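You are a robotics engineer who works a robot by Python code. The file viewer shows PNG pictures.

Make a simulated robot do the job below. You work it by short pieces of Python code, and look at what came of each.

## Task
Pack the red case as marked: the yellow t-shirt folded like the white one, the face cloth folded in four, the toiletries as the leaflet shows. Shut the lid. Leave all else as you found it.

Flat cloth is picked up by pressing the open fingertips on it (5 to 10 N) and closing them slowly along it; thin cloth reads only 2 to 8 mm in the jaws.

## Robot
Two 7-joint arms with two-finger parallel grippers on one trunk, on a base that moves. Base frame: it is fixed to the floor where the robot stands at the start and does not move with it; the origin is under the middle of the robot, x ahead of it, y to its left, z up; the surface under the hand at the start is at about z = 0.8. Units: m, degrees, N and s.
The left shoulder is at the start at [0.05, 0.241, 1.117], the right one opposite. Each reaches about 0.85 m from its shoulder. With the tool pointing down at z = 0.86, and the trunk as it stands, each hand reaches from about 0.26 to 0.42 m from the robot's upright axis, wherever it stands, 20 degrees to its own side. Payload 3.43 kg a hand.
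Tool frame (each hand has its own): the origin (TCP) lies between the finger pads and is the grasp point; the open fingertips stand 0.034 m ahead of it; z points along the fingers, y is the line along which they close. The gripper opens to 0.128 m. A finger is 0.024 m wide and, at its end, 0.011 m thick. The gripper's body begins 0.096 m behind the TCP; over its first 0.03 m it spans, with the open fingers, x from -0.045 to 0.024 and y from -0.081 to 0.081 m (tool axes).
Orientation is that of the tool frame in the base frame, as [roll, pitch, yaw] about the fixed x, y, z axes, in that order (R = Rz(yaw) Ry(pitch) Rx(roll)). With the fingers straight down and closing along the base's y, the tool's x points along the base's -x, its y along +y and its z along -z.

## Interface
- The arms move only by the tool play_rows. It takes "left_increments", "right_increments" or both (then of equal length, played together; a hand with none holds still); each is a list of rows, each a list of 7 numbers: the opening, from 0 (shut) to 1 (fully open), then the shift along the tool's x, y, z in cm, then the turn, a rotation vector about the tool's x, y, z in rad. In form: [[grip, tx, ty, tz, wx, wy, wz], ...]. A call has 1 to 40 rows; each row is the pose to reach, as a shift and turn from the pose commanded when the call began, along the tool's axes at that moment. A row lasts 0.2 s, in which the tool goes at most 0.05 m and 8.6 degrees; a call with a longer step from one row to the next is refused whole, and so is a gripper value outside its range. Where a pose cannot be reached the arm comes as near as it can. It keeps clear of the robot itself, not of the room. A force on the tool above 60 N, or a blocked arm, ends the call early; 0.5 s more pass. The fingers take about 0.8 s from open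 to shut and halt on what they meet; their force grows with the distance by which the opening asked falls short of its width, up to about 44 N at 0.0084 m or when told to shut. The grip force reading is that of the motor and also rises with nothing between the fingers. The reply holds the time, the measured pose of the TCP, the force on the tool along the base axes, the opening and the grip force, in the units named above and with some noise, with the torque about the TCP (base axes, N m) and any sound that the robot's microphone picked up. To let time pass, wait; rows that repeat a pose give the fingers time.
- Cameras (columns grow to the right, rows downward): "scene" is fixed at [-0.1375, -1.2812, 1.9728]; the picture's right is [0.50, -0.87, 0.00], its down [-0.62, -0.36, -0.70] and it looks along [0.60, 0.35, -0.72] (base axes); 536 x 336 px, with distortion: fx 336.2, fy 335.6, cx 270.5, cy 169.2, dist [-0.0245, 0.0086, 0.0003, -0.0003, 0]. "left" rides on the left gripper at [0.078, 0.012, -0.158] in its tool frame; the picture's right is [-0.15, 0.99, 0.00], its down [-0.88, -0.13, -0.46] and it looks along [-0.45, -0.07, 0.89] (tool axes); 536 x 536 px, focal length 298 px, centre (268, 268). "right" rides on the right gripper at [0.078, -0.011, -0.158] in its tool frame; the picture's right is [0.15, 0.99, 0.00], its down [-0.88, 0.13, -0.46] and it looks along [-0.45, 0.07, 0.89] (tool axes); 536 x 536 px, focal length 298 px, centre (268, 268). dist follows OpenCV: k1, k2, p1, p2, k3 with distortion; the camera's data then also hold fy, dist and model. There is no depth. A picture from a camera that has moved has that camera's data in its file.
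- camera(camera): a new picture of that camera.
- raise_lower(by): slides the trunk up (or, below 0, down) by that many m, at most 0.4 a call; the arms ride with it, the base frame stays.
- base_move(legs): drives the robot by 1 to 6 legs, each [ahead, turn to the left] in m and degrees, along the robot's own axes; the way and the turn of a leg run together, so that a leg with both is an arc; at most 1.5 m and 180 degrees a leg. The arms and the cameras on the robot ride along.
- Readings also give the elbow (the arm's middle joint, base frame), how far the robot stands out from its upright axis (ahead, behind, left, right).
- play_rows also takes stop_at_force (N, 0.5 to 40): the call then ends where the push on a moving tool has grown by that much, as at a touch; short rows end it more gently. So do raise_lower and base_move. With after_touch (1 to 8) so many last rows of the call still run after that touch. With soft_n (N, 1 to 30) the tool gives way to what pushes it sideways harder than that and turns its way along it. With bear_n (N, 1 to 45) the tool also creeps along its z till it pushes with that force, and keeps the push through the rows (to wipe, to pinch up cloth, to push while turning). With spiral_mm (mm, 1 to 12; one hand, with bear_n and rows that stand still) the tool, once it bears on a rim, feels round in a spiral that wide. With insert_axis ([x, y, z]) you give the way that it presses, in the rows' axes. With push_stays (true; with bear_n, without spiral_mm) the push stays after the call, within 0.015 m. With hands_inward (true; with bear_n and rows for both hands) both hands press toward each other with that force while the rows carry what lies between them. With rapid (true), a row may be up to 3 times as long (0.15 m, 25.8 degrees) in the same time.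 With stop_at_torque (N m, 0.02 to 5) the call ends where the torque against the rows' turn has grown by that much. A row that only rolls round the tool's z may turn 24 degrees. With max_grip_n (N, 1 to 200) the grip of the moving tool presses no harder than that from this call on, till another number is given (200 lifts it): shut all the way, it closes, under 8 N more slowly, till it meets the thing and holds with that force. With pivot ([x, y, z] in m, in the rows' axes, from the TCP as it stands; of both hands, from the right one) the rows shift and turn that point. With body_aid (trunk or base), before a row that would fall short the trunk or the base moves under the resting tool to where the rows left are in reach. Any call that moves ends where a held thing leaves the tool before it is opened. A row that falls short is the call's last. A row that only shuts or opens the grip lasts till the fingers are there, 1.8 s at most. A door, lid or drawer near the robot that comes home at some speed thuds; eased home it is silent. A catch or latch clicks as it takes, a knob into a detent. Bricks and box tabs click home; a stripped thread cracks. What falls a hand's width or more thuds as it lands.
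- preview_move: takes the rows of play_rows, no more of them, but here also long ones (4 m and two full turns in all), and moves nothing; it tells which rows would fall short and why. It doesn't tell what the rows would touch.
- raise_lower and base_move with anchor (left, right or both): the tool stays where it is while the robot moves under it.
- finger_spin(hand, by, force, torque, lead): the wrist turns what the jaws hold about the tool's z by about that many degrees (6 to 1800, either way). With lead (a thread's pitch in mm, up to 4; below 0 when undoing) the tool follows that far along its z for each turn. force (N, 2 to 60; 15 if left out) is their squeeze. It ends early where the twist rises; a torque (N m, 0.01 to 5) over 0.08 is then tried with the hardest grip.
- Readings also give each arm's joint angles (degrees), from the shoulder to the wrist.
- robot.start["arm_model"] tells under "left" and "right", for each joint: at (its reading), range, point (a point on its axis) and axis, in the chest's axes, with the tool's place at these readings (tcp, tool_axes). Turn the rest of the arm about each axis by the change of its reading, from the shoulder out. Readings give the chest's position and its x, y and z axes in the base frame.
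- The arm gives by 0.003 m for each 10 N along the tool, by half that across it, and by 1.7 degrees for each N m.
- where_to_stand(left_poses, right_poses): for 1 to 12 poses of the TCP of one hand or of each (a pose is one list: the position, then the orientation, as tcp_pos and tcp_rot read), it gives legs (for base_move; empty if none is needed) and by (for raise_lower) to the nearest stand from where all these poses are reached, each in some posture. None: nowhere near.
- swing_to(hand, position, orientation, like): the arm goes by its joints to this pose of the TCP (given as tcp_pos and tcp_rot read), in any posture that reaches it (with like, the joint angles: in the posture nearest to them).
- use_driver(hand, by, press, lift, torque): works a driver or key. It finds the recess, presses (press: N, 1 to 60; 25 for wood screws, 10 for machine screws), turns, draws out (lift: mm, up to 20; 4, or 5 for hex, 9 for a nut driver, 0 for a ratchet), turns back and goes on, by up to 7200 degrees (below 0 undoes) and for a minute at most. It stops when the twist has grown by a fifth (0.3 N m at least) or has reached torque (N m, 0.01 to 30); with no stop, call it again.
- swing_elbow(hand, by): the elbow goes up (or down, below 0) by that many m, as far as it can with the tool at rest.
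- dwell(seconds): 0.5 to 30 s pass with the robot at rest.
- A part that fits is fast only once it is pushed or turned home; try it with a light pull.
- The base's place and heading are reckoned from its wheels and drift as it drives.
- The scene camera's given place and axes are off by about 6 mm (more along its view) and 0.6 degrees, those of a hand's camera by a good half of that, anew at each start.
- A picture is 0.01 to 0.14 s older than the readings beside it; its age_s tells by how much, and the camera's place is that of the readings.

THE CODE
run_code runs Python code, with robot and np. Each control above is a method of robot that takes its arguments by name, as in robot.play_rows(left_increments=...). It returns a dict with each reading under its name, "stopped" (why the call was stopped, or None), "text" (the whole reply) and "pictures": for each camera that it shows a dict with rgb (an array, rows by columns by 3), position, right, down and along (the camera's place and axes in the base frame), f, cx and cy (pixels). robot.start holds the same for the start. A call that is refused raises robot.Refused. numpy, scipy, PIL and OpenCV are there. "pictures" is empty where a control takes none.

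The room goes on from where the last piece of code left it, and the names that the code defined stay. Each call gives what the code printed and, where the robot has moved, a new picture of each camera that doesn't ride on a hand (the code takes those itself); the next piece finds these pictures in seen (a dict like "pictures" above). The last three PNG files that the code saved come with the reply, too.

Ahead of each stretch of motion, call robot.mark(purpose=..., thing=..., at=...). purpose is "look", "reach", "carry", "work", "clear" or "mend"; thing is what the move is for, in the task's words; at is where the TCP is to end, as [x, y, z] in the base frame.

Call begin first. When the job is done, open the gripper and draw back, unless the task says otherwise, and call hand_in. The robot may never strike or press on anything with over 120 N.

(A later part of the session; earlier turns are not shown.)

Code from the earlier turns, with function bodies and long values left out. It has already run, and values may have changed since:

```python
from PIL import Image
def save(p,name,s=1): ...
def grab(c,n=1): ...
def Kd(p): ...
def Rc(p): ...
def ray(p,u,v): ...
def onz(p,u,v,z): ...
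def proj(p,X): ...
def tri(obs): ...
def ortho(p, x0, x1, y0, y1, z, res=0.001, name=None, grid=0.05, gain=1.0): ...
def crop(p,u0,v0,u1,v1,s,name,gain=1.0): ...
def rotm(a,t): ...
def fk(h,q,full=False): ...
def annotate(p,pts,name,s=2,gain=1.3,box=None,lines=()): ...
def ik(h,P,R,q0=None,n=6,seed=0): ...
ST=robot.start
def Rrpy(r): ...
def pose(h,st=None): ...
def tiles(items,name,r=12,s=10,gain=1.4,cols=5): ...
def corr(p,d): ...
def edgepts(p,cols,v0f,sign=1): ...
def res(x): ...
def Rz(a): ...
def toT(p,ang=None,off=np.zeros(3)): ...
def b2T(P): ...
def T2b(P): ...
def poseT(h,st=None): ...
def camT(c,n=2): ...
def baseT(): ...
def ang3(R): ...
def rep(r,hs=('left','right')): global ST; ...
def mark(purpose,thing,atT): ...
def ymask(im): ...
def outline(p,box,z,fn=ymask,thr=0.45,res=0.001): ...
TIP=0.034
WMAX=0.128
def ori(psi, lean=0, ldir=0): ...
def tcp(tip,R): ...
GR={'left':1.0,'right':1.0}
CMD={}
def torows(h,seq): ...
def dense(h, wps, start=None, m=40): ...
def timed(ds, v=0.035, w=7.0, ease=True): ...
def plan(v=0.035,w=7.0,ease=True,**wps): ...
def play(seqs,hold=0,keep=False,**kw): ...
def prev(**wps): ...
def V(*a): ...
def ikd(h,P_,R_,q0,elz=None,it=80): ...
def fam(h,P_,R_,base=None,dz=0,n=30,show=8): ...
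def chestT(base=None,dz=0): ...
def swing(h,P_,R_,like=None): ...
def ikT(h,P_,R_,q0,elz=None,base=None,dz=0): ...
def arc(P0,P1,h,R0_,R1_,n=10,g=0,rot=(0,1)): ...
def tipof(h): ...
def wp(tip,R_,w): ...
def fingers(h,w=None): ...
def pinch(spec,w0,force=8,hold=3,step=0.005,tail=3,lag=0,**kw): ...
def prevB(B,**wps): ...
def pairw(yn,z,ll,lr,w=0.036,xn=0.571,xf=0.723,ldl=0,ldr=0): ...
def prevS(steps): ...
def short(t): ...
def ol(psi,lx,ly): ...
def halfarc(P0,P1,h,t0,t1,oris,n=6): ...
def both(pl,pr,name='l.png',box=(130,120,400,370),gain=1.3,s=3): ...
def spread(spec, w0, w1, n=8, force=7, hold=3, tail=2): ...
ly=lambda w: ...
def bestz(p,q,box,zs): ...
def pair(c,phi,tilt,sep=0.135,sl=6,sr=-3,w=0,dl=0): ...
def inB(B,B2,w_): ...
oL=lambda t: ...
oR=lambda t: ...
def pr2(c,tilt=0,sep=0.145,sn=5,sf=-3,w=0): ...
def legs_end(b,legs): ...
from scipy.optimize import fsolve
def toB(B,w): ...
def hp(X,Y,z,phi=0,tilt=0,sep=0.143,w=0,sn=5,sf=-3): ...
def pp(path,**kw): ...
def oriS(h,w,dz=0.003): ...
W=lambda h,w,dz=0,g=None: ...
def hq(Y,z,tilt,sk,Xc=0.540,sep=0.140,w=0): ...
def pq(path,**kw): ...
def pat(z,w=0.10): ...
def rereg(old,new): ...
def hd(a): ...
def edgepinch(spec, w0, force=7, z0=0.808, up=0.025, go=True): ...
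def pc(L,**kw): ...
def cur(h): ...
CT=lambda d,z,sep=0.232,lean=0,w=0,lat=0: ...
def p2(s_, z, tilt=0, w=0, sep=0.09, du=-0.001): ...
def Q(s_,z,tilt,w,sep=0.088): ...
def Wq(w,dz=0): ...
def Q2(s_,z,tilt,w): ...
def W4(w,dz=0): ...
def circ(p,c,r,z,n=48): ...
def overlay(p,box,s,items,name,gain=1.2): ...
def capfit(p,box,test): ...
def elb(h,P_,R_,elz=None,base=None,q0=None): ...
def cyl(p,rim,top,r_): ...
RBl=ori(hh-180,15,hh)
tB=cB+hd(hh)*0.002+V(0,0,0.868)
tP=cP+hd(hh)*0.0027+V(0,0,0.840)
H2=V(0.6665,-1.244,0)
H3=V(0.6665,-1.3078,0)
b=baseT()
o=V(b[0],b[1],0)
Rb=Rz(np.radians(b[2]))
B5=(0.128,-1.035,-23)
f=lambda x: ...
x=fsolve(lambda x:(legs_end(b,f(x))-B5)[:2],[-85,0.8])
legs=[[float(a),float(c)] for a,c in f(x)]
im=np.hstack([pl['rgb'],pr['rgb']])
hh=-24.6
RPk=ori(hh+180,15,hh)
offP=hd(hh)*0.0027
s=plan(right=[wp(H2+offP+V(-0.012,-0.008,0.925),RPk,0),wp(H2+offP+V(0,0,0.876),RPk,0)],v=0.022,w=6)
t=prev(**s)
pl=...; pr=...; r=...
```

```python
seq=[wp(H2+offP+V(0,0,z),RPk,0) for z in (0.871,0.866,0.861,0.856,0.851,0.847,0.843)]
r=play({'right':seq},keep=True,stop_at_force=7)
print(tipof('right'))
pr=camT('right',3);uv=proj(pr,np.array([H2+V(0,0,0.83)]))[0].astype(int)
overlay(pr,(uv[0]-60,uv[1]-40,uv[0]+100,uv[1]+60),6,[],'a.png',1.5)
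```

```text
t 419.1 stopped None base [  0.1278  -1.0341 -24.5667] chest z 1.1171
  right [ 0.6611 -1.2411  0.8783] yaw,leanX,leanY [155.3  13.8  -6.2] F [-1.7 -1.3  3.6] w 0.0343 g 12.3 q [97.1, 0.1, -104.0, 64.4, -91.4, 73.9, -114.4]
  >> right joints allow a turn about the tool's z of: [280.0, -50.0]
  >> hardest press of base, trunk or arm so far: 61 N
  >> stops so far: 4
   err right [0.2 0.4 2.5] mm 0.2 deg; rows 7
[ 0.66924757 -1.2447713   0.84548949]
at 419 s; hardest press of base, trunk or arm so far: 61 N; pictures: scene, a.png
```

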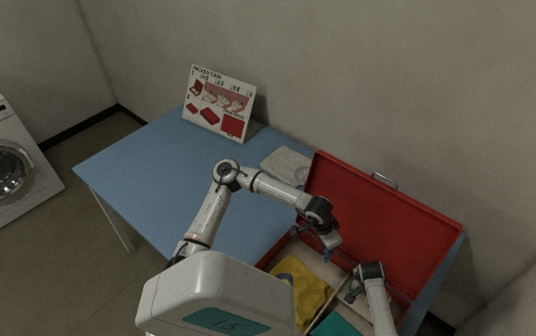

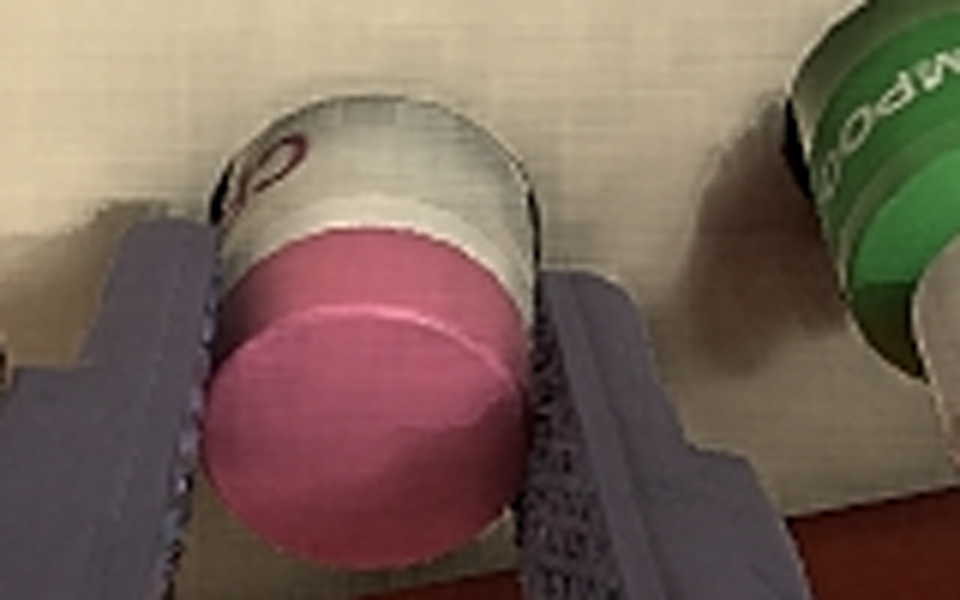

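```python
mark('carry','blue bottle',H3+V(0,0,0.907))
T_=V(0.6692,-1.2448,0.8457);hb=-30;RBl=ori(hb-180,15,hb);offB=hd(hb)*0.002
s0=[wp(T_,RPk,w) for w in (0.043,0.048,0.048)]
P0l=cur('left');CMD['right']=s0[-1][:2];GR['right']=s0[-1][2]
lw=wp(tipof('left'),P0l[1],0)
s1=plan(right=[wp(T_+V(-0.008,0.004,0.05),RPk,0.048),wp(V(0.57,-1.29,0.955),ori(140,15,-20),0.045),wp(V(0.48,-1.34,0.975),ori(120,15,-10),0.04),wp(V(0.46,-1.35,0.98),ori(112,15,-10),0.04)],
        left=[lw,wp(V(0.663,-1.11,0.978),ori(-206,15,-26),0),wp(V(0.662,-1.23,0.972),RBl,0),wp(H3+offB+V(-0.012,0.004,0.935),RBl,0)],v=0.035,w=7)
CMD.pop('right')
s={'right':s0+s1['right'],'left':[lw]*3+s1['left']}
t=prev(**s);print(len(s['left']),t[:300]);print([elb('right',x[0],x[1],1.2)[0][1] for x in s['right'][::2]])
print([np.round(x[0]+x[1][:,2]*TIP,3).tolist() for x in s['left'][-7:]])
```

```text
16 every row is in reach
[np.float64(-1.357), np.float64(-1.357), np.float64(-1.372), np.float64(-1.423), np.float64(-1.474), np.float64(-1.515), np.float64(-1.542), np.float64(-1.548)]
[[0.663, -1.142, 0.977], [0.663, -1.175, 0.976], [0.662, -1.208, 0.974], [0.662, -1.241, 0.97], [0.66, -1.272, 0.957], [0.657, -1.295, 0.942], [0.656, -1.305, 0.935]]
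at 419 s; hardest press of base, trunk or arm so far: 61 N; pictures: scene
```

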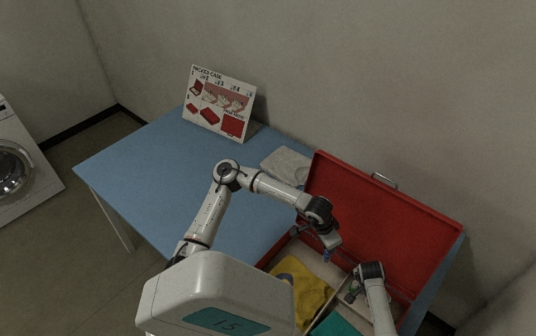

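```python
CMD['right']=s0[-1][:2];GR['right']=s0[-1][2]
s1=plan(right=[wp(T_+V(-0.008,0.004,0.05),RPk,0.048),wp(V(0.57,-1.28,0.955),ori(140,12,-20),0.045),wp(V(0.48,-1.32,0.975),ori(120,10,-20),0.04),wp(V(0.46,-1.325,0.98),ori(112,10,-20),0.04)],
        left=[lw,wp(V(0.663,-1.11,0.978),ori(-206,15,-26),0),wp(V(0.662,-1.23,0.972),RBl,0),wp(H3+offB+V(-0.012,0.004,0.935),RBl,0)],v=0.035,w=7)
CMD.pop('right')
s={'right':s0+s1['right'],'left':[lw]*3+s1['left']}
t=prev(**s);print(len(s['left']),t[:300]);ey=[elb('right',x[0],x[1],1.17)[0][1] for x in s['right'][::2]];print(ey)
if t.startswith('every') and min(ey)>-1.55:
    r=play(s,keep=True);print('elbow',b2T(ST['right_elbow']))
    pl=camT('left',6);uv=proj(pl,np.array([H3+V(0,0,0.83)]))[0].astype(int);T_=tipof('left');print(T_)
    overlay(pl,(uv[0]-45,uv[1]-35,uv[0]+75,uv[1]+75),9,[(H3,0.014,0.83),(T_-offB,0.013,T_[2]-0.068)],'a.png',1.5)
```

```text
16 every row is in reach
[np.float64(-1.374), np.float64(-1.374), np.float64(-1.383), np.float64(-1.422), np.float64(-1.468), np.float64(-1.502), np.float64(-1.525), np.float64(-1.531)]
t 423.4 stopped None base [  0.1278  -1.034  -24.5667] chest z 1.1179
  right [ 0.4545 -1.324   1.0118] yaw,leanX,leanY [111.5   9.3  -3.5] F [ 0.8 -0.3  2.2] w 0.0392 g 0.1 q [116.1, 37.9, -96.1, 113.0, -76.5, 88.0, -62.3]
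  left [ 0.6477 -1.301   0.9677] yaw,leanX,leanY [150.   13.1  -7.6] F [-1.4  0.1 -2.2] w 0.0164 g 12.9 q [103.4, 0.4, -97.4, 59.7, -87.0, 81.4, -126.1]
  >> left joints allow a turn about the tool's z of: [40.0, -300.0]
  >> right joints allow a turn about the tool's z of: [260.0, -110.0]
  >> hardest press of base, trunk or arm so far: 61 N
  >> stops so far: 4
   err right [ 0.1 -1.  -1.7] mm 0.1 deg; rows 16
   err left [-0.9 -0.6 -0.1] mm 0.2 deg; rows 16
elbow [ 0.208547   -1.52639332  1.229     ]
[ 0.65543835 -1.30545481  0.93488949]
at 423 s; hardest press of base, trunk or arm so far: 61 N; pictures: scene, a.png
```

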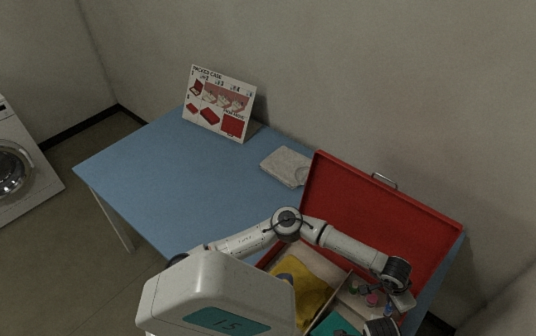

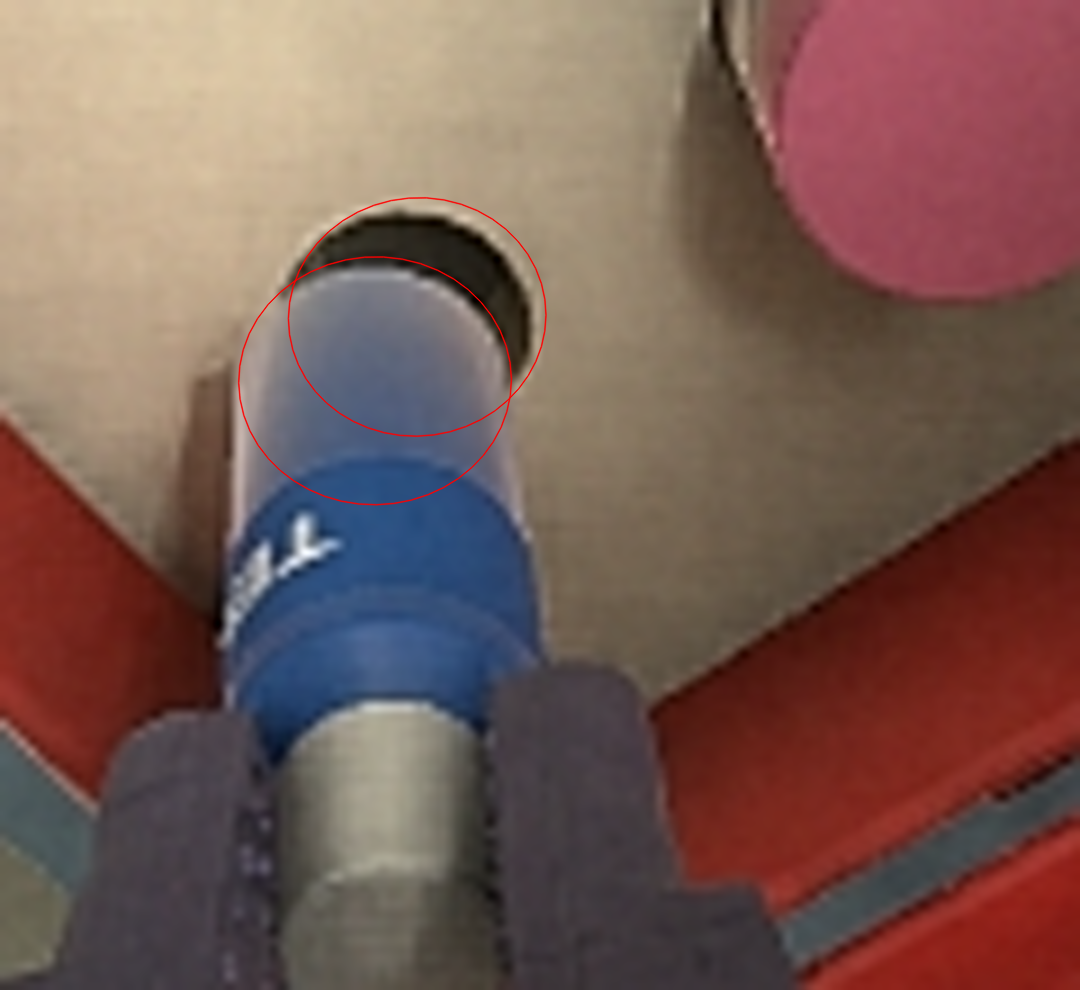

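```python
uvh=proj(pl,np.array([H3+V(0,0,0.83)]))[0];H3m=onz(pl,uvh[0]-15/9,uvh[1]+14/9,0.83)
Bb=T_-offB+V(0,0,-0.068);uvb=proj(pl,np.array([Bb]))[0];Bm=onz(pl,uvb[0],uvb[1]+6/9,Bb[2]);print(H3m-H3,Bm-Bb)
TB=H3m-(Bm-Bb)+offB;TB[2]=0
s=plan(left=[wp(TB+V(-0.002,0.001,0.916),RBl,0),wp(TB+V(0,0,0.9035),RBl,0)],v=0.015,w=6)
r=play(s,keep=True)
pl=camT('left',6);uv=proj(pl,np.array([H3m]))[0].astype(int);T_=tipof('left');print(T_-TB)
a=overlay(pl,(uv[0]-35,uv[1]-30,uv[0]+35,uv[1]+50),11,[(H3m,0.014,0.83),(T_-offB+Bm-Bb,0.013,T_[2]-0.068)],None,1.6);b_=overlay(pl,(uv[0]-35,uv[1]-30,uv[0]+35,uv[1]+50),11,[],None,1.6)
Image.fromarray(np.hstack([a,b_])).save('a.png')
```

```text
[ 2.7717852e-04 -2.2940139e-03  8.3000000e-01] [ 0.00050208 -0.00039761  0.        ]
t 424.5 stopped None base [  0.1278  -1.0341 -24.5667] chest z 1.1179
  left [ 0.6597 -1.3065  0.9359] yaw,leanX,leanY [150.   13.1  -7.6] F [-1.  -1.1 -0.9] w 0.0164 g 13.0 q [100.0, -0.9, -98.8, 56.2, -88.6, 78.5, -127.8]
  >> left joints allow a turn about the tool's z of: [40.0, -300.0]
  >> hardest press of base, trunk or arm so far: 61 N
  >> stops so far: 4
   err left [-0.7 -0.2 -0.4] mm 0.2 deg; rows 4
[-6.46724188e-04 -3.18459799e-04  9.03089489e-01]
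at 425 s; hardest press of base, trunk or arm so far: 61 N; pictures: scene, a.png
```

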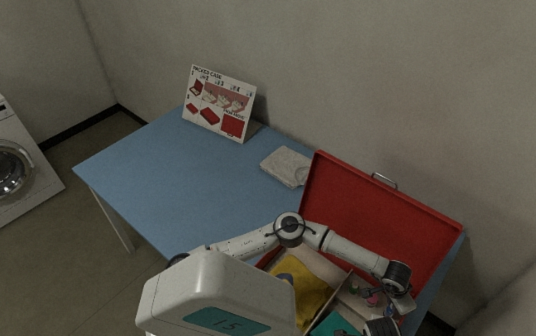

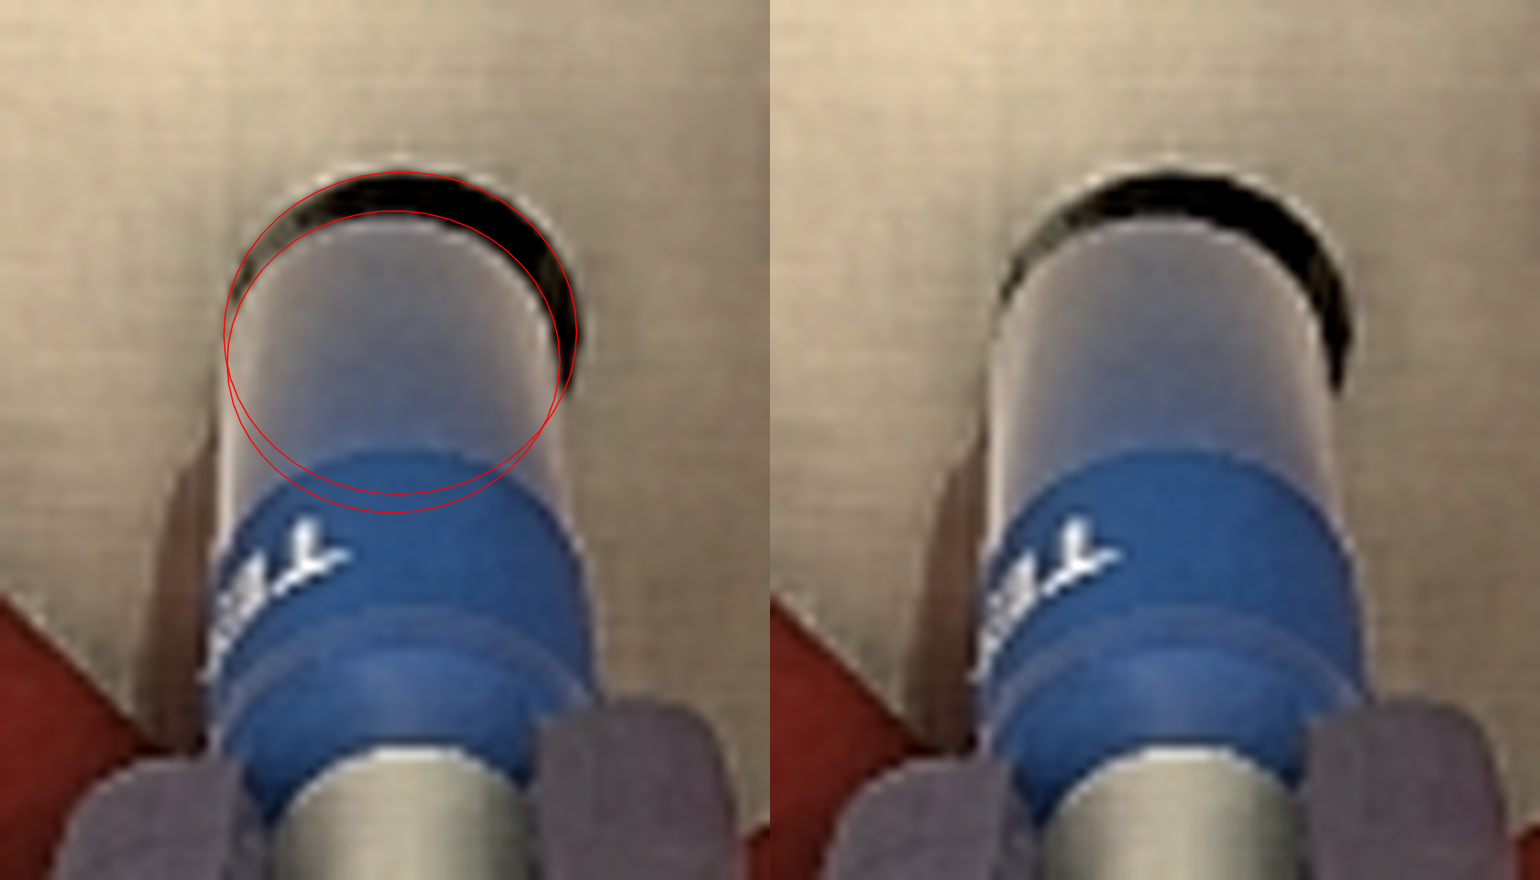

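```python
TB2=TB+V(0.0005,0.0007,0)
seq=[wp(TB2+V(0,0,z),RBl,0) for z in (0.901,0.896,0.891,0.886,0.881,0.877,0.874,0.871)]
r=play({'left':seq},keep=True,stop_at_force=7)
print(tipof('left'))
pl=camT('left',3);uv=proj(pl,np.array([H3m]))[0].astype(int)
overlay(pl,(uv[0]-50,uv[1]-40,uv[0]+130,uv[1]+70),6,[],'a.png',1.5)
```

```text
t 426.4 stopped None base [  0.1278  -1.034  -24.5667] chest z 1.1181
  left [ 0.661  -1.306   0.9066] yaw,leanX,leanY [150.   13.   -7.4] F [-1.1  0.2  4. ] w 0.0164 g 13.3 q [97.2, -1.1, -100.2, 56.0, -90.1, 76.3, -127.5]
  >> left joints allow a turn about the tool's z of: [40.0, -300.0]
  >> hardest press of base, trunk or arm so far: 61 N
  >> stops so far: 4
   err left [ 0.1 -0.4  2.8] mm 0.0 deg; rows 8
[ 0.66863523 -1.31034719  0.87375852]
at 426 s; hardest press of base, trunk or arm so far: 61 N; pictures: scene, a.png
```

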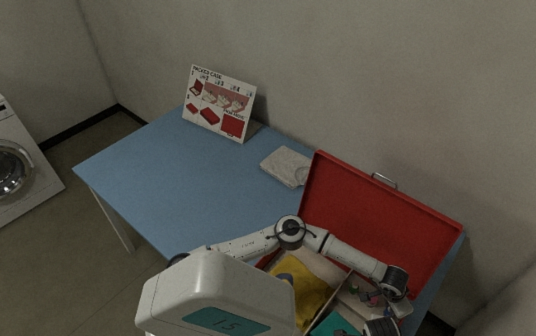

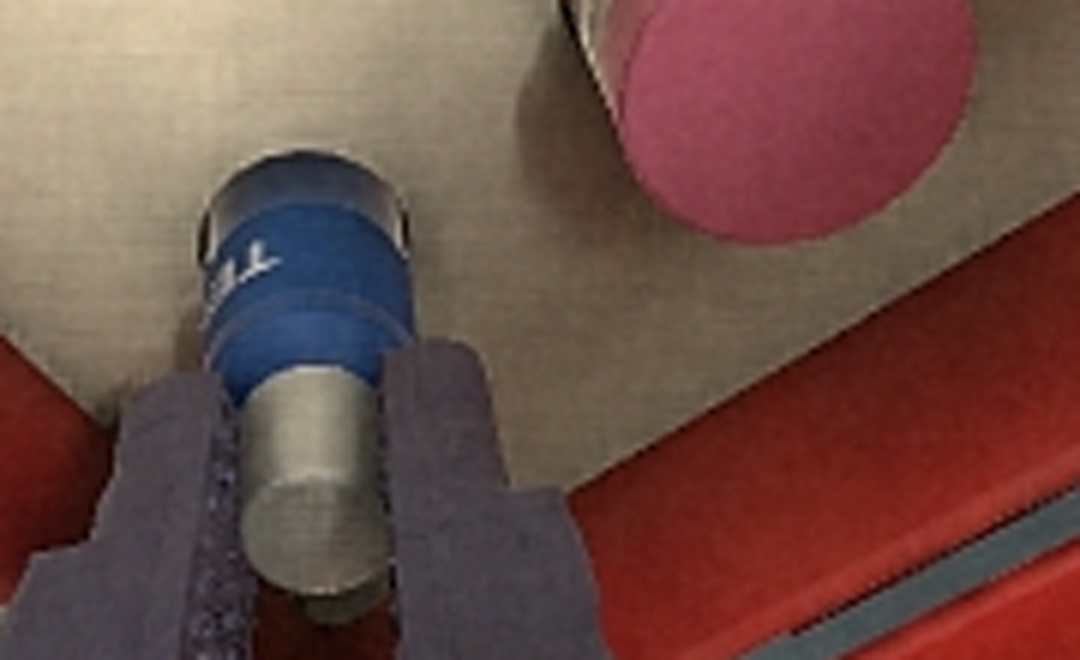

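```python
import inspect
print(tipof('left'), tipof('right'), baseT())
```

```text
[ 0.66863523 -1.31034719  0.87375852] [ 0.45989258 -1.32568217  0.97861344] [  0.1278  -1.034  -24.5667]
at 426 s; hardest press of base, trunk or arm so far: 61 N; pictures: none, as the robot has not moved
```

```python
pS=camT('scene',4);pL=camT('left');pR=camT('right')
crop(pS,300,110,500,300,6,'s.png',1.2)
Image.fromarray(np.hstack([pL['rgb'],pR['rgb']]).astype(np.uint8)).resize((1608,804),Image.BICUBIC).save('h.png')
print(pL['position'],pR['position'])
print(ST['text'])
```

```text
[ 0.56694989 -1.23653949  1.03838556] [ 0.39094998 -1.24617739  1.15382325]
t: 426.4
left_tcp_pos: [0.4189, -1.3563, 0.9066]
left_tcp_rot: [180.0, 15.0, 143.4]
left_wrist_force: [-1.1, 0.3, 4.0]
left_wrist_torque: [0.09, -0.12, 0.0]
left_width: 0.0164
left_gripper_force: 13.3
left_joint angles: [97.2, -1.1, -100.2, 56.0, -90.1, 76.3, -127.5]
left_elbow: [0.336, -1.022, 1.153]
right_tcp_pos: [0.2116, -1.35, 1.0121]
right_tcp_rot: [172.6, 6.7, 105.0]
right_wrist_force: [0.9, -0.3, 2.0]
right_wrist_torque: [0.07, 0.08, 0.12]
right_width: 0.0392
right_gripper_force: 0.0
right_joint angles: [116.1, 37.9, -96.1, 112.9, -76.5, 88.0, -62.4]
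right_elbow: [-0.056, -1.523, 1.229]
left joints allow a turn about the tool's z of: [40.0, -300.0]
trunk travel left (down, up): [-0.288, 0.113]
robot x, y, heading: [-0.0793, -1.0246, -31.2]
stands out: [0.62, 0.28, 0.29, 0.48]
chest position: [-0.0817, -1.0208, 1.1181]
chest axes: [[0.8551, -0.5185, 0.0007], [0.5185, 0.8551, -0.0001], [-0.0006, 0.0004, 1.0]]
hardest press of base, trunk or arm so far: 61 N
stops so far: 4
at 426 s; hardest press of base, trunk or arm so far: 61 N; pictures: s.png, h.png
```

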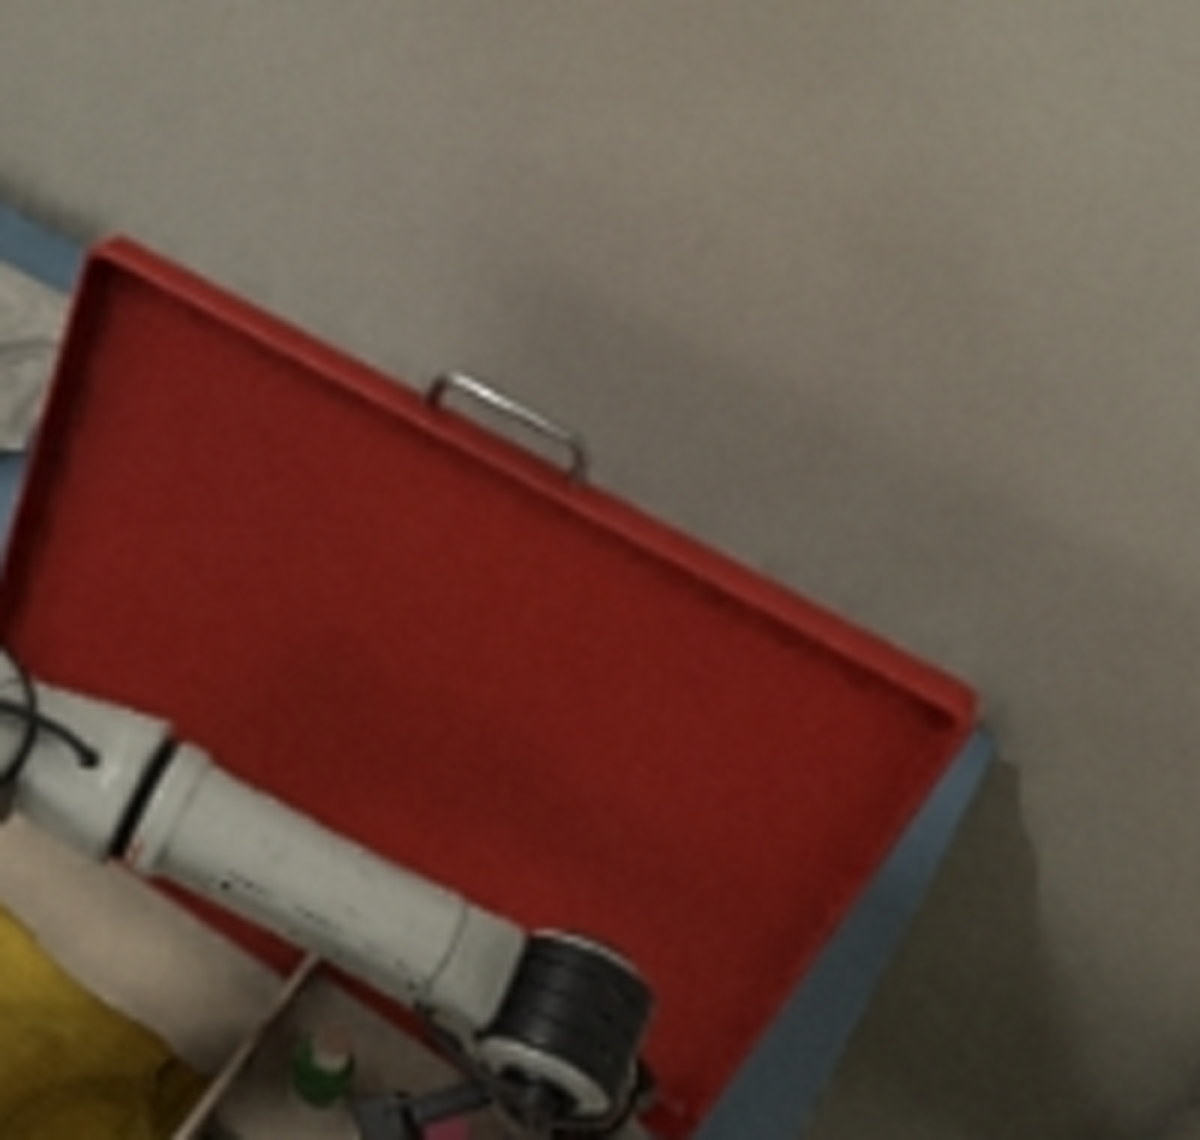

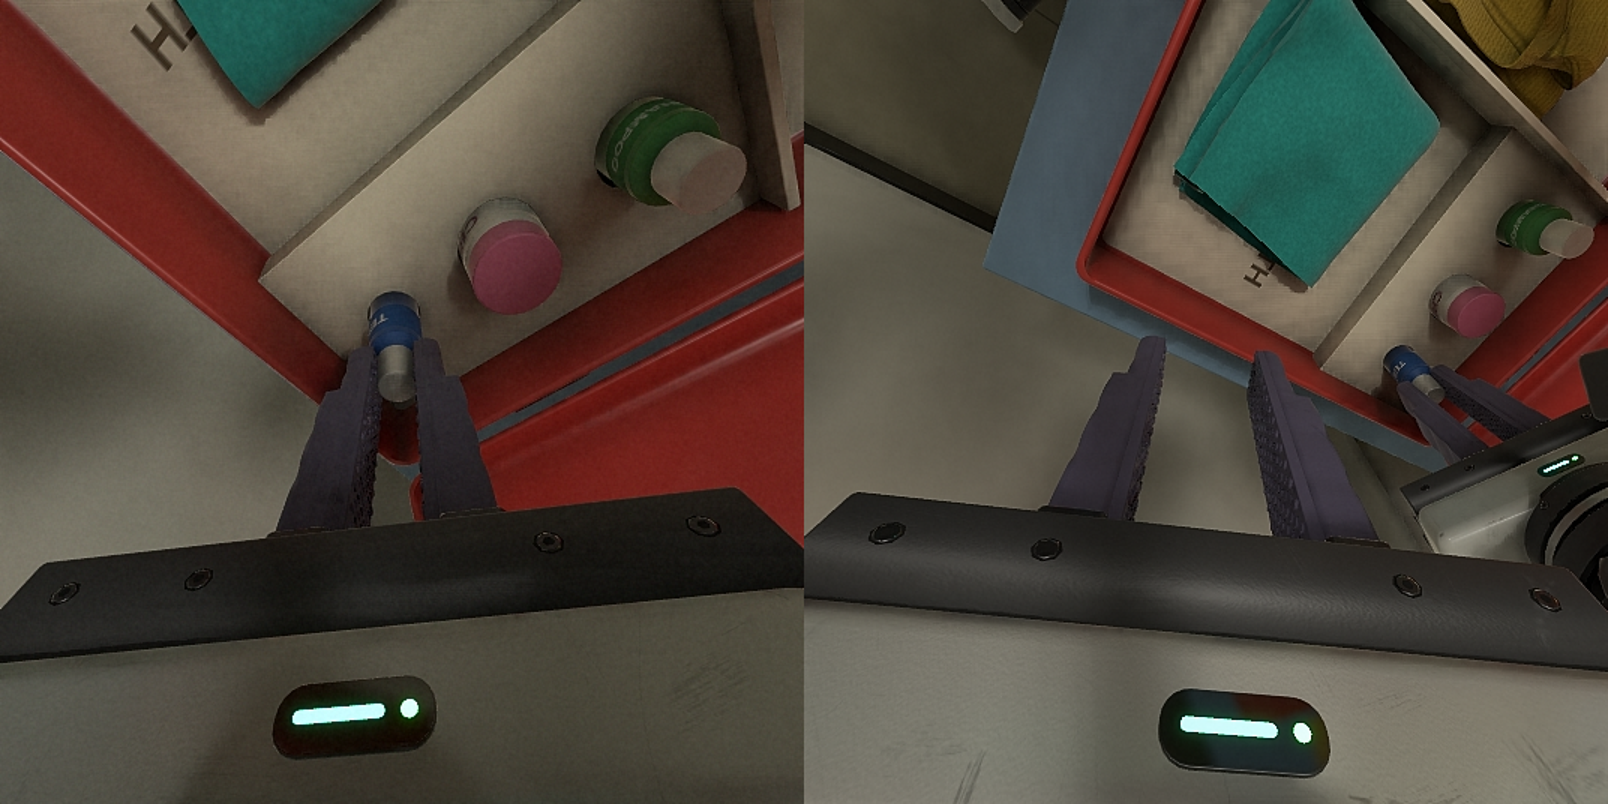

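```python
t0=tipof('left');R0=poseT('left')[1]
Rrest=ori(-200,10,-20)
W_=[wp(t0+V(-0.002,0.001,0.06),RBl,0.029),wp(V(0.625,-1.21,1.01),RBl,0.029),wp(V(0.55,-0.95,1.05),Rrest,0.029)]
print(short(prev(left=W_)))
for w_ in W_: print(elb('left',w_[0],w_[1]))
# lid geometry from the scene picture
def onY(p,u,v,Y):
    r=ray(p,u,v);o=np.array(p['position']);return o+r*(Y-o[1])/r[1]
def onlid(p,u,v,off=0):
    r=ray(p,u,v);o=np.array(p['position']);n=V(1,0,-0.25)/np.hypot(1,.25);q=V(0.733,0,0.877)+n*off
    return o+r*((q-o)@n)/(r@n)
c2=lambda a,b:(300+(a+0.5)/6-0.5,110+(b+0.5)/6-0.5)
print(pS['position'])
for nm,a,b,off in [('TL',95,255,0),('TR',968,722,0),('legL',432,400,0.015),('legR',578,480,0.015),('barL',452,380,0.015),('barR',570,440,0.015),('barM',512,408,0.015)]:
    X=onlid(pS,*c2(a,b),off);print(nm,np.round(X,4),round(np.hypot(X[0]-0.733,X[2]-0.877),4))
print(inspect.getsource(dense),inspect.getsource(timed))
```

```text
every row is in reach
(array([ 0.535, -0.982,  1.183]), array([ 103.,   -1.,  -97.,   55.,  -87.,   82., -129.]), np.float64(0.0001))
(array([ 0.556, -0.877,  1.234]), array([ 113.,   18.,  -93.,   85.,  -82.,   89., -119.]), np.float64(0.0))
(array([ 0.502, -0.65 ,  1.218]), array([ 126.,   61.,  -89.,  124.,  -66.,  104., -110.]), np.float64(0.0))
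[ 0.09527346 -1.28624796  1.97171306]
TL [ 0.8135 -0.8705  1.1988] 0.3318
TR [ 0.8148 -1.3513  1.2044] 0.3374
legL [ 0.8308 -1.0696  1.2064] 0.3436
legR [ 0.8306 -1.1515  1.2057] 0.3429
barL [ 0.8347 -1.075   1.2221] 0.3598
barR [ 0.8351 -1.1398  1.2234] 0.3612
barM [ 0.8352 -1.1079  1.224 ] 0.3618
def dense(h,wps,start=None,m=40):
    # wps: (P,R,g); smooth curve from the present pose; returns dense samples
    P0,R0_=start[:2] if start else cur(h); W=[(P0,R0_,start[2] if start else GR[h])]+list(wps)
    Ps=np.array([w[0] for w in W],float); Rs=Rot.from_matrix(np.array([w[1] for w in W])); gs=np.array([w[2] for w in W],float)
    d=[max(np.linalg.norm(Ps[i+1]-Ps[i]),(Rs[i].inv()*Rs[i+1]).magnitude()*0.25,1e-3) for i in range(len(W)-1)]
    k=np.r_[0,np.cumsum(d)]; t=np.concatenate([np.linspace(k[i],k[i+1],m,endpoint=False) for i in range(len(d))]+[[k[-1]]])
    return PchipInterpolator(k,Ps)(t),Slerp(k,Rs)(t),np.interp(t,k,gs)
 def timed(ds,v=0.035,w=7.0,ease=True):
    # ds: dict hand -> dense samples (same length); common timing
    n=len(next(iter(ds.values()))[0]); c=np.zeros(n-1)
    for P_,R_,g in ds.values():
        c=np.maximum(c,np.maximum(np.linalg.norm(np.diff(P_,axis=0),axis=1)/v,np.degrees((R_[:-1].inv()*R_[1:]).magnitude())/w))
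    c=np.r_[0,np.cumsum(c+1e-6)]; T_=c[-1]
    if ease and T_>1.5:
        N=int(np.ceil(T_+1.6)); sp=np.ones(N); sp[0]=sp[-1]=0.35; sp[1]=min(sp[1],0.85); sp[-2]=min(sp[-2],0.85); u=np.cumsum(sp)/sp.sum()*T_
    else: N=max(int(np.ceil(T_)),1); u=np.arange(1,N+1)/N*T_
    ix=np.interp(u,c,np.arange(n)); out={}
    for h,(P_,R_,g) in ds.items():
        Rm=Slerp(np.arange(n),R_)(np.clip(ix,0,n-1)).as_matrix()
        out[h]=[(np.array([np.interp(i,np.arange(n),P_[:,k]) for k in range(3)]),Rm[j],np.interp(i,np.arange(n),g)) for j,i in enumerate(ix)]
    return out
at 426 s; hardest press of base, trunk or arm so far: 61 N; pictures: scene
```

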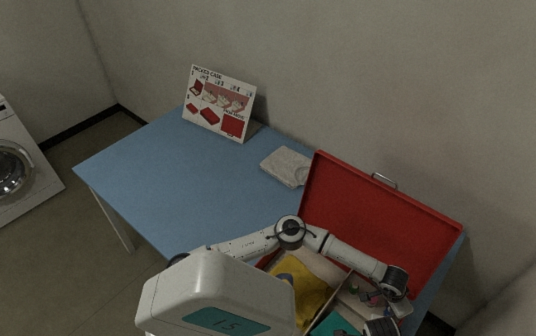

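```python
mark('clear','toiletries',tcp(V(0.55,-0.95,1.05),Rrest))
P0,R0=cur('left');Pm=poseT('left')[0]
op=[(P0+(Pm-P0)*k,R0,0.029/WMAX) for k in (0.3,0.7,1.0)]
CMDs=dict(CMD)
d=dense('left',W_,start=op[-1]);seq=timed({'left':d},0.035,7.0,True)['left']
r=play({'left':op+seq},keep=True)
pL=camT('left');pR=camT('right')
Image.fromarray(np.hstack([pL['rgb'],pR['rgb']]).astype(np.uint8)).resize((1608,804),Image.BICUBIC).save('h.png')
```

```text
t 431.5 stopped None base [  0.1278  -1.0341 -24.5667] chest z 1.1186
  left [ 0.5447 -0.9478  1.0828] yaw,leanX,leanY [159.7   9.5  -3.6] F [ 1.  -1.3 -2.6] w 0.0294 g 0.1 q [123.9, 61.5, -85.7, 124.0, -66.3, 104.6, -109.9]
  >> left joints allow a turn about the tool's z of: [60.0, -290.0]
  >> hardest press of base, trunk or arm so far: 61 N
  >> stops so far: 4
   err left [ 0.2  0.2 -0.7] mm 0.4 deg; rows 19
at 432 s; hardest press of base, trunk or arm so far: 61 N; pictures: scene, h.png
```

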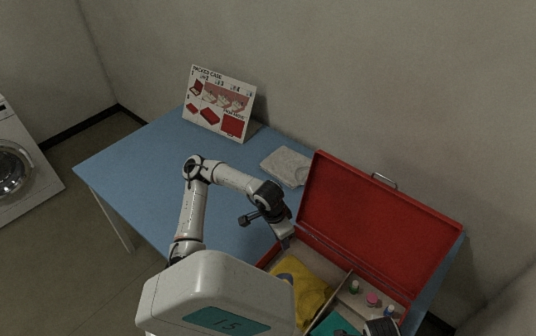

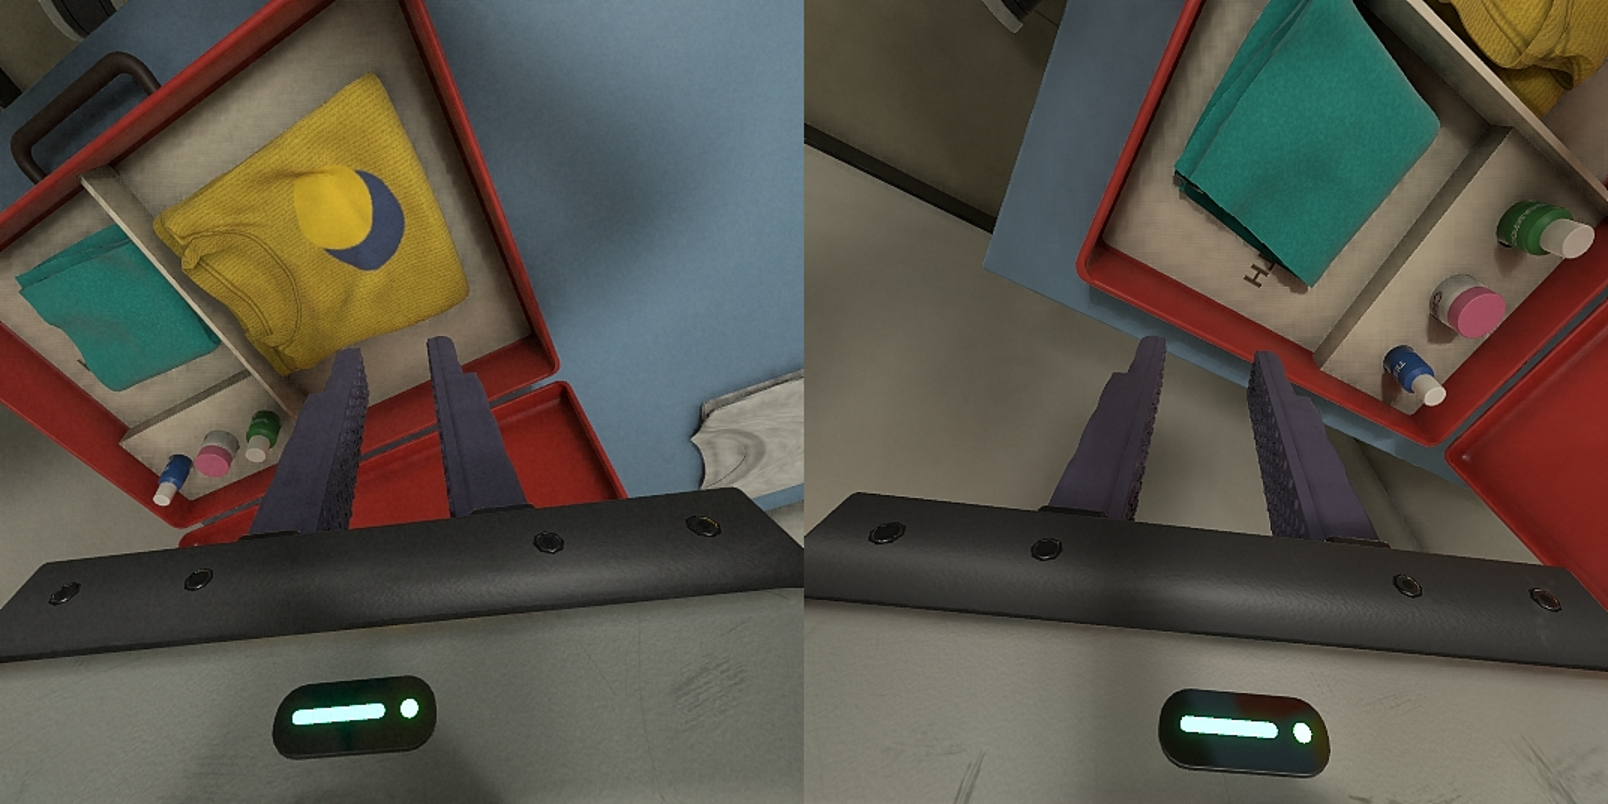

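```python
pL1,pR1=pL,pR
pS=camT('scene',8)
crop(pS,175,55,270,150,10,'leaf.png',1.3)
ortho(pL,0.33,0.80,-1.40,-0.82,0.877,0.0005,'oL.png',0.05,1.3)
ortho(pR,0.55,0.80,-1.40,-1.12,0.877,0.0003,'oR.png',0.01,1.4)
import os
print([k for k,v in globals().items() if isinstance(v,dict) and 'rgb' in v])
print(sorted(os.listdir('.'))[:100])
```

```text
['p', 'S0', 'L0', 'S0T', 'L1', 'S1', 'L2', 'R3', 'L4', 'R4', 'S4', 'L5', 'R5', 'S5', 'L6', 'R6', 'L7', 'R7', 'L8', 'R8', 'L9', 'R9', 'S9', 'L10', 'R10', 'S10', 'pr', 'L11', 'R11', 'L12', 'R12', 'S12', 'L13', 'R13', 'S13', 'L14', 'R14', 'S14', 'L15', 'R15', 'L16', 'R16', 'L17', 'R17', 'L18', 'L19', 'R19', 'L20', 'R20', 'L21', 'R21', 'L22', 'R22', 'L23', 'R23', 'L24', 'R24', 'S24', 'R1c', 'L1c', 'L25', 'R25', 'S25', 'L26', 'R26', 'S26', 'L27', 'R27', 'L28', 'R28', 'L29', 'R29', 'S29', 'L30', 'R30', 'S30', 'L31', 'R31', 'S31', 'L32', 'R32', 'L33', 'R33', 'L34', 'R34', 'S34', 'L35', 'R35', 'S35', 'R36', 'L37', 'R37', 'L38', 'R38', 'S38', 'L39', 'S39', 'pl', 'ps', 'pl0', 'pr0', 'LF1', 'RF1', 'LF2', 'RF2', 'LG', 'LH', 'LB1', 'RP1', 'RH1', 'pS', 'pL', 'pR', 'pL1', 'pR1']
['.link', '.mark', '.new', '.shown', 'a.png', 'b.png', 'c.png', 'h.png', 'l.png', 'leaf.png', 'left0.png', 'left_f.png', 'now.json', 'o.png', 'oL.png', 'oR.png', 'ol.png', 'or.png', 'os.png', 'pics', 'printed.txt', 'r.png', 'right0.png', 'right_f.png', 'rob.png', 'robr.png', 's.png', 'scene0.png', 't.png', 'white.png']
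at 432 s; hardest press of base, trunk or arm so far: 61 N; pictures: leaf.png, oL.png, oR.png
```

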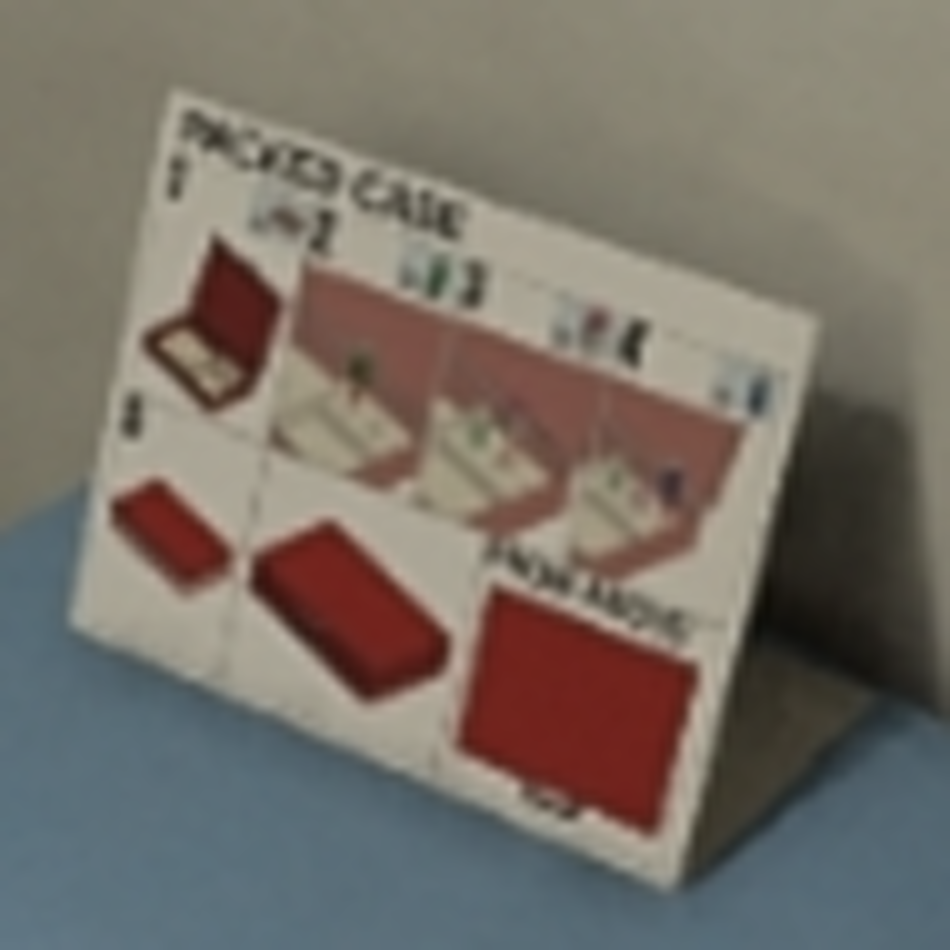

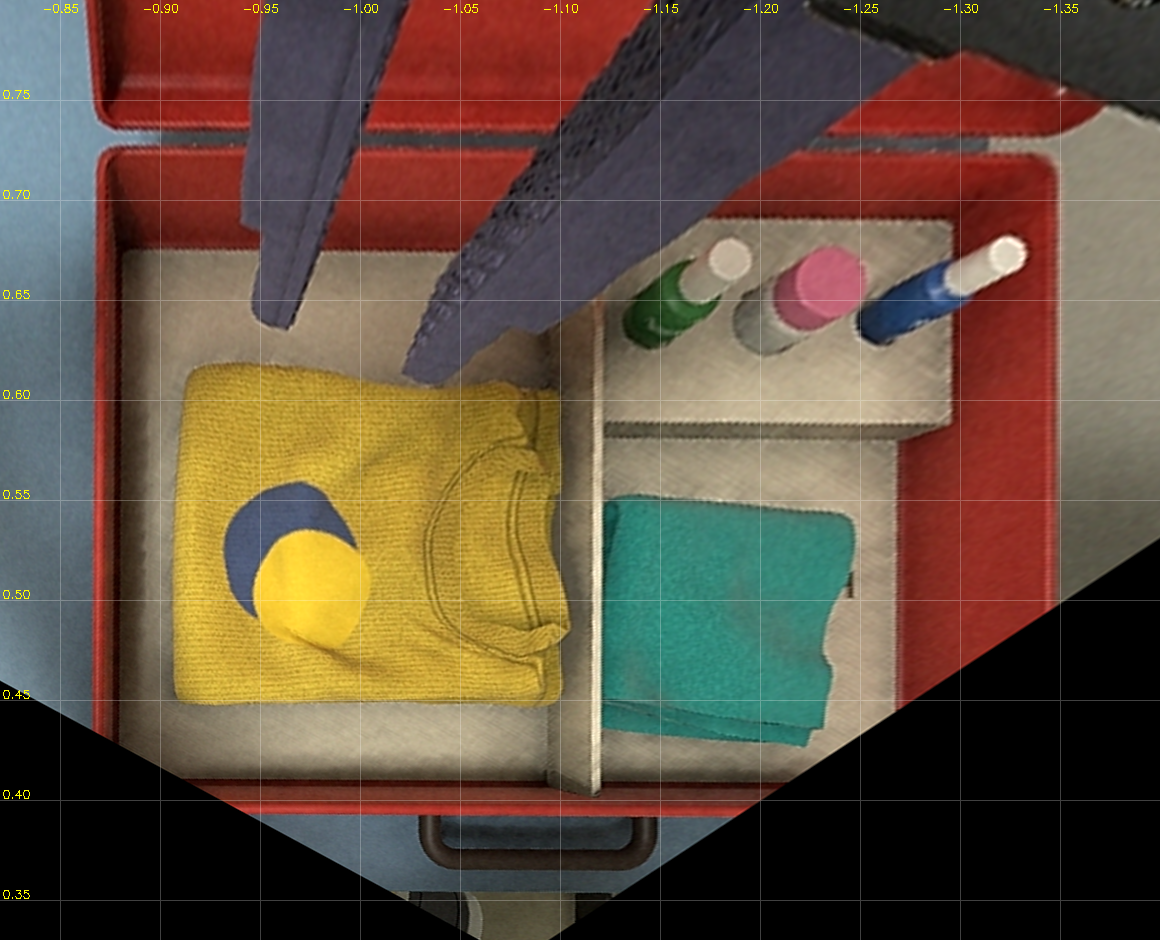

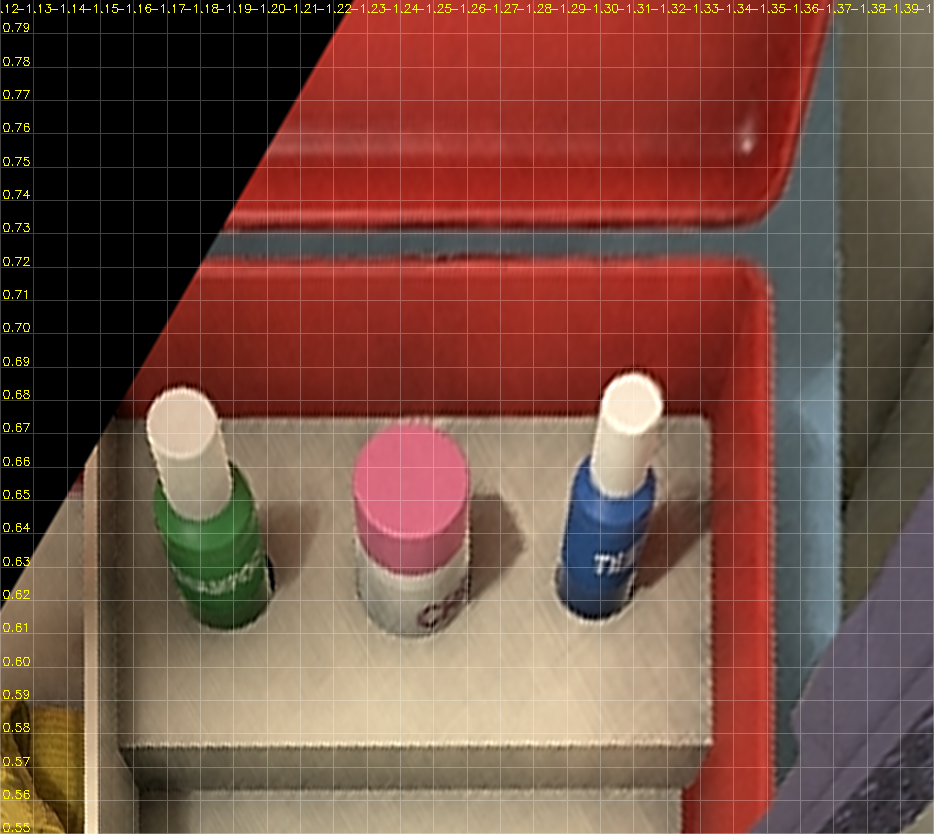

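```python
HG=V(0.728,-1.11,0.877);RHO=0.362
def barat(a,rho=None): rho=rho or RHO; return HG+rho*V(-np.cos(np.radians(a)),0,np.sin(np.radians(a)))
def Rl(phi): return ori(90,90-phi,0)
def lidwp(a,phi,w,dep=0.010,rho=None):
    R_=Rl(phi);return wp(barat(a,rho)+R_[:,2]*dep,R_,w)
A0=107.0
print(barat(A0))
for bx in (-0.02,-0.04,-0.08):
  B=(bx,-0.998,0)
  for p0,p1 in ((25,70),(30,60),(20,50)):
    As=np.linspace(A0,2.5,8);ph=np.linspace(p0,p1,8)
    L=[lidwp(a,f,0.01) for a,f in zip(As,ph)]
    pre=[wp(V(0.58,-1.11,1.15),Rl(45),0.03)]
    print(bx,p0,p1,short(prevS([(B,None,w_) for w_ in pre+L])))
```

```text
[ 0.83383856 -1.11        1.22318232]
-0.02 25 70 right hand would fall short: row 2 (row 2: the arm is stretched; short by 0.018 m and 1.0 degrees
-0.02 30 60 right hand would fall short: row 2 (row 2: the arm is stretched; short by 0.038 m and 2.0 degrees
-0.02 20 50 right hand would fall short: row 8, 9 (row 8: joint 4 at its end (1 is at the shoulder); short by 0.008 m and 0.0 degrees
-0.04 25 70 right hand would fall short: row 2, 3 (row 2: the arm is stretched; short by 0.043 m and 3.0 degrees
-0.04 30 60 right hand would fall short: row 2, 3 (row 2: the arm is stretched; short by 0.061 m and 4.0 degrees
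-0.04 20 50 right hand would fall short: row 2 (row 2: the arm is stretched; short by 0.023 m and 2.0 degrees
-0.08 25 70 right hand would fall short: row 2, 3 (row 2: the arm is stretched; short by 0.092 m and 7.0 degrees
-0.08 30 60 right hand would fall short: row 2, 3 (row 2: the arm is stretched; short by 0.108 m and 6.0 degrees
-0.08 20 50 right hand would fall short: row 2, 3 (row 2: the arm is stretched; short by 0.075 m and 7.0 degrees
at 432 s; hardest press of base, trunk or arm so far: 61 N; pictures: scene
```

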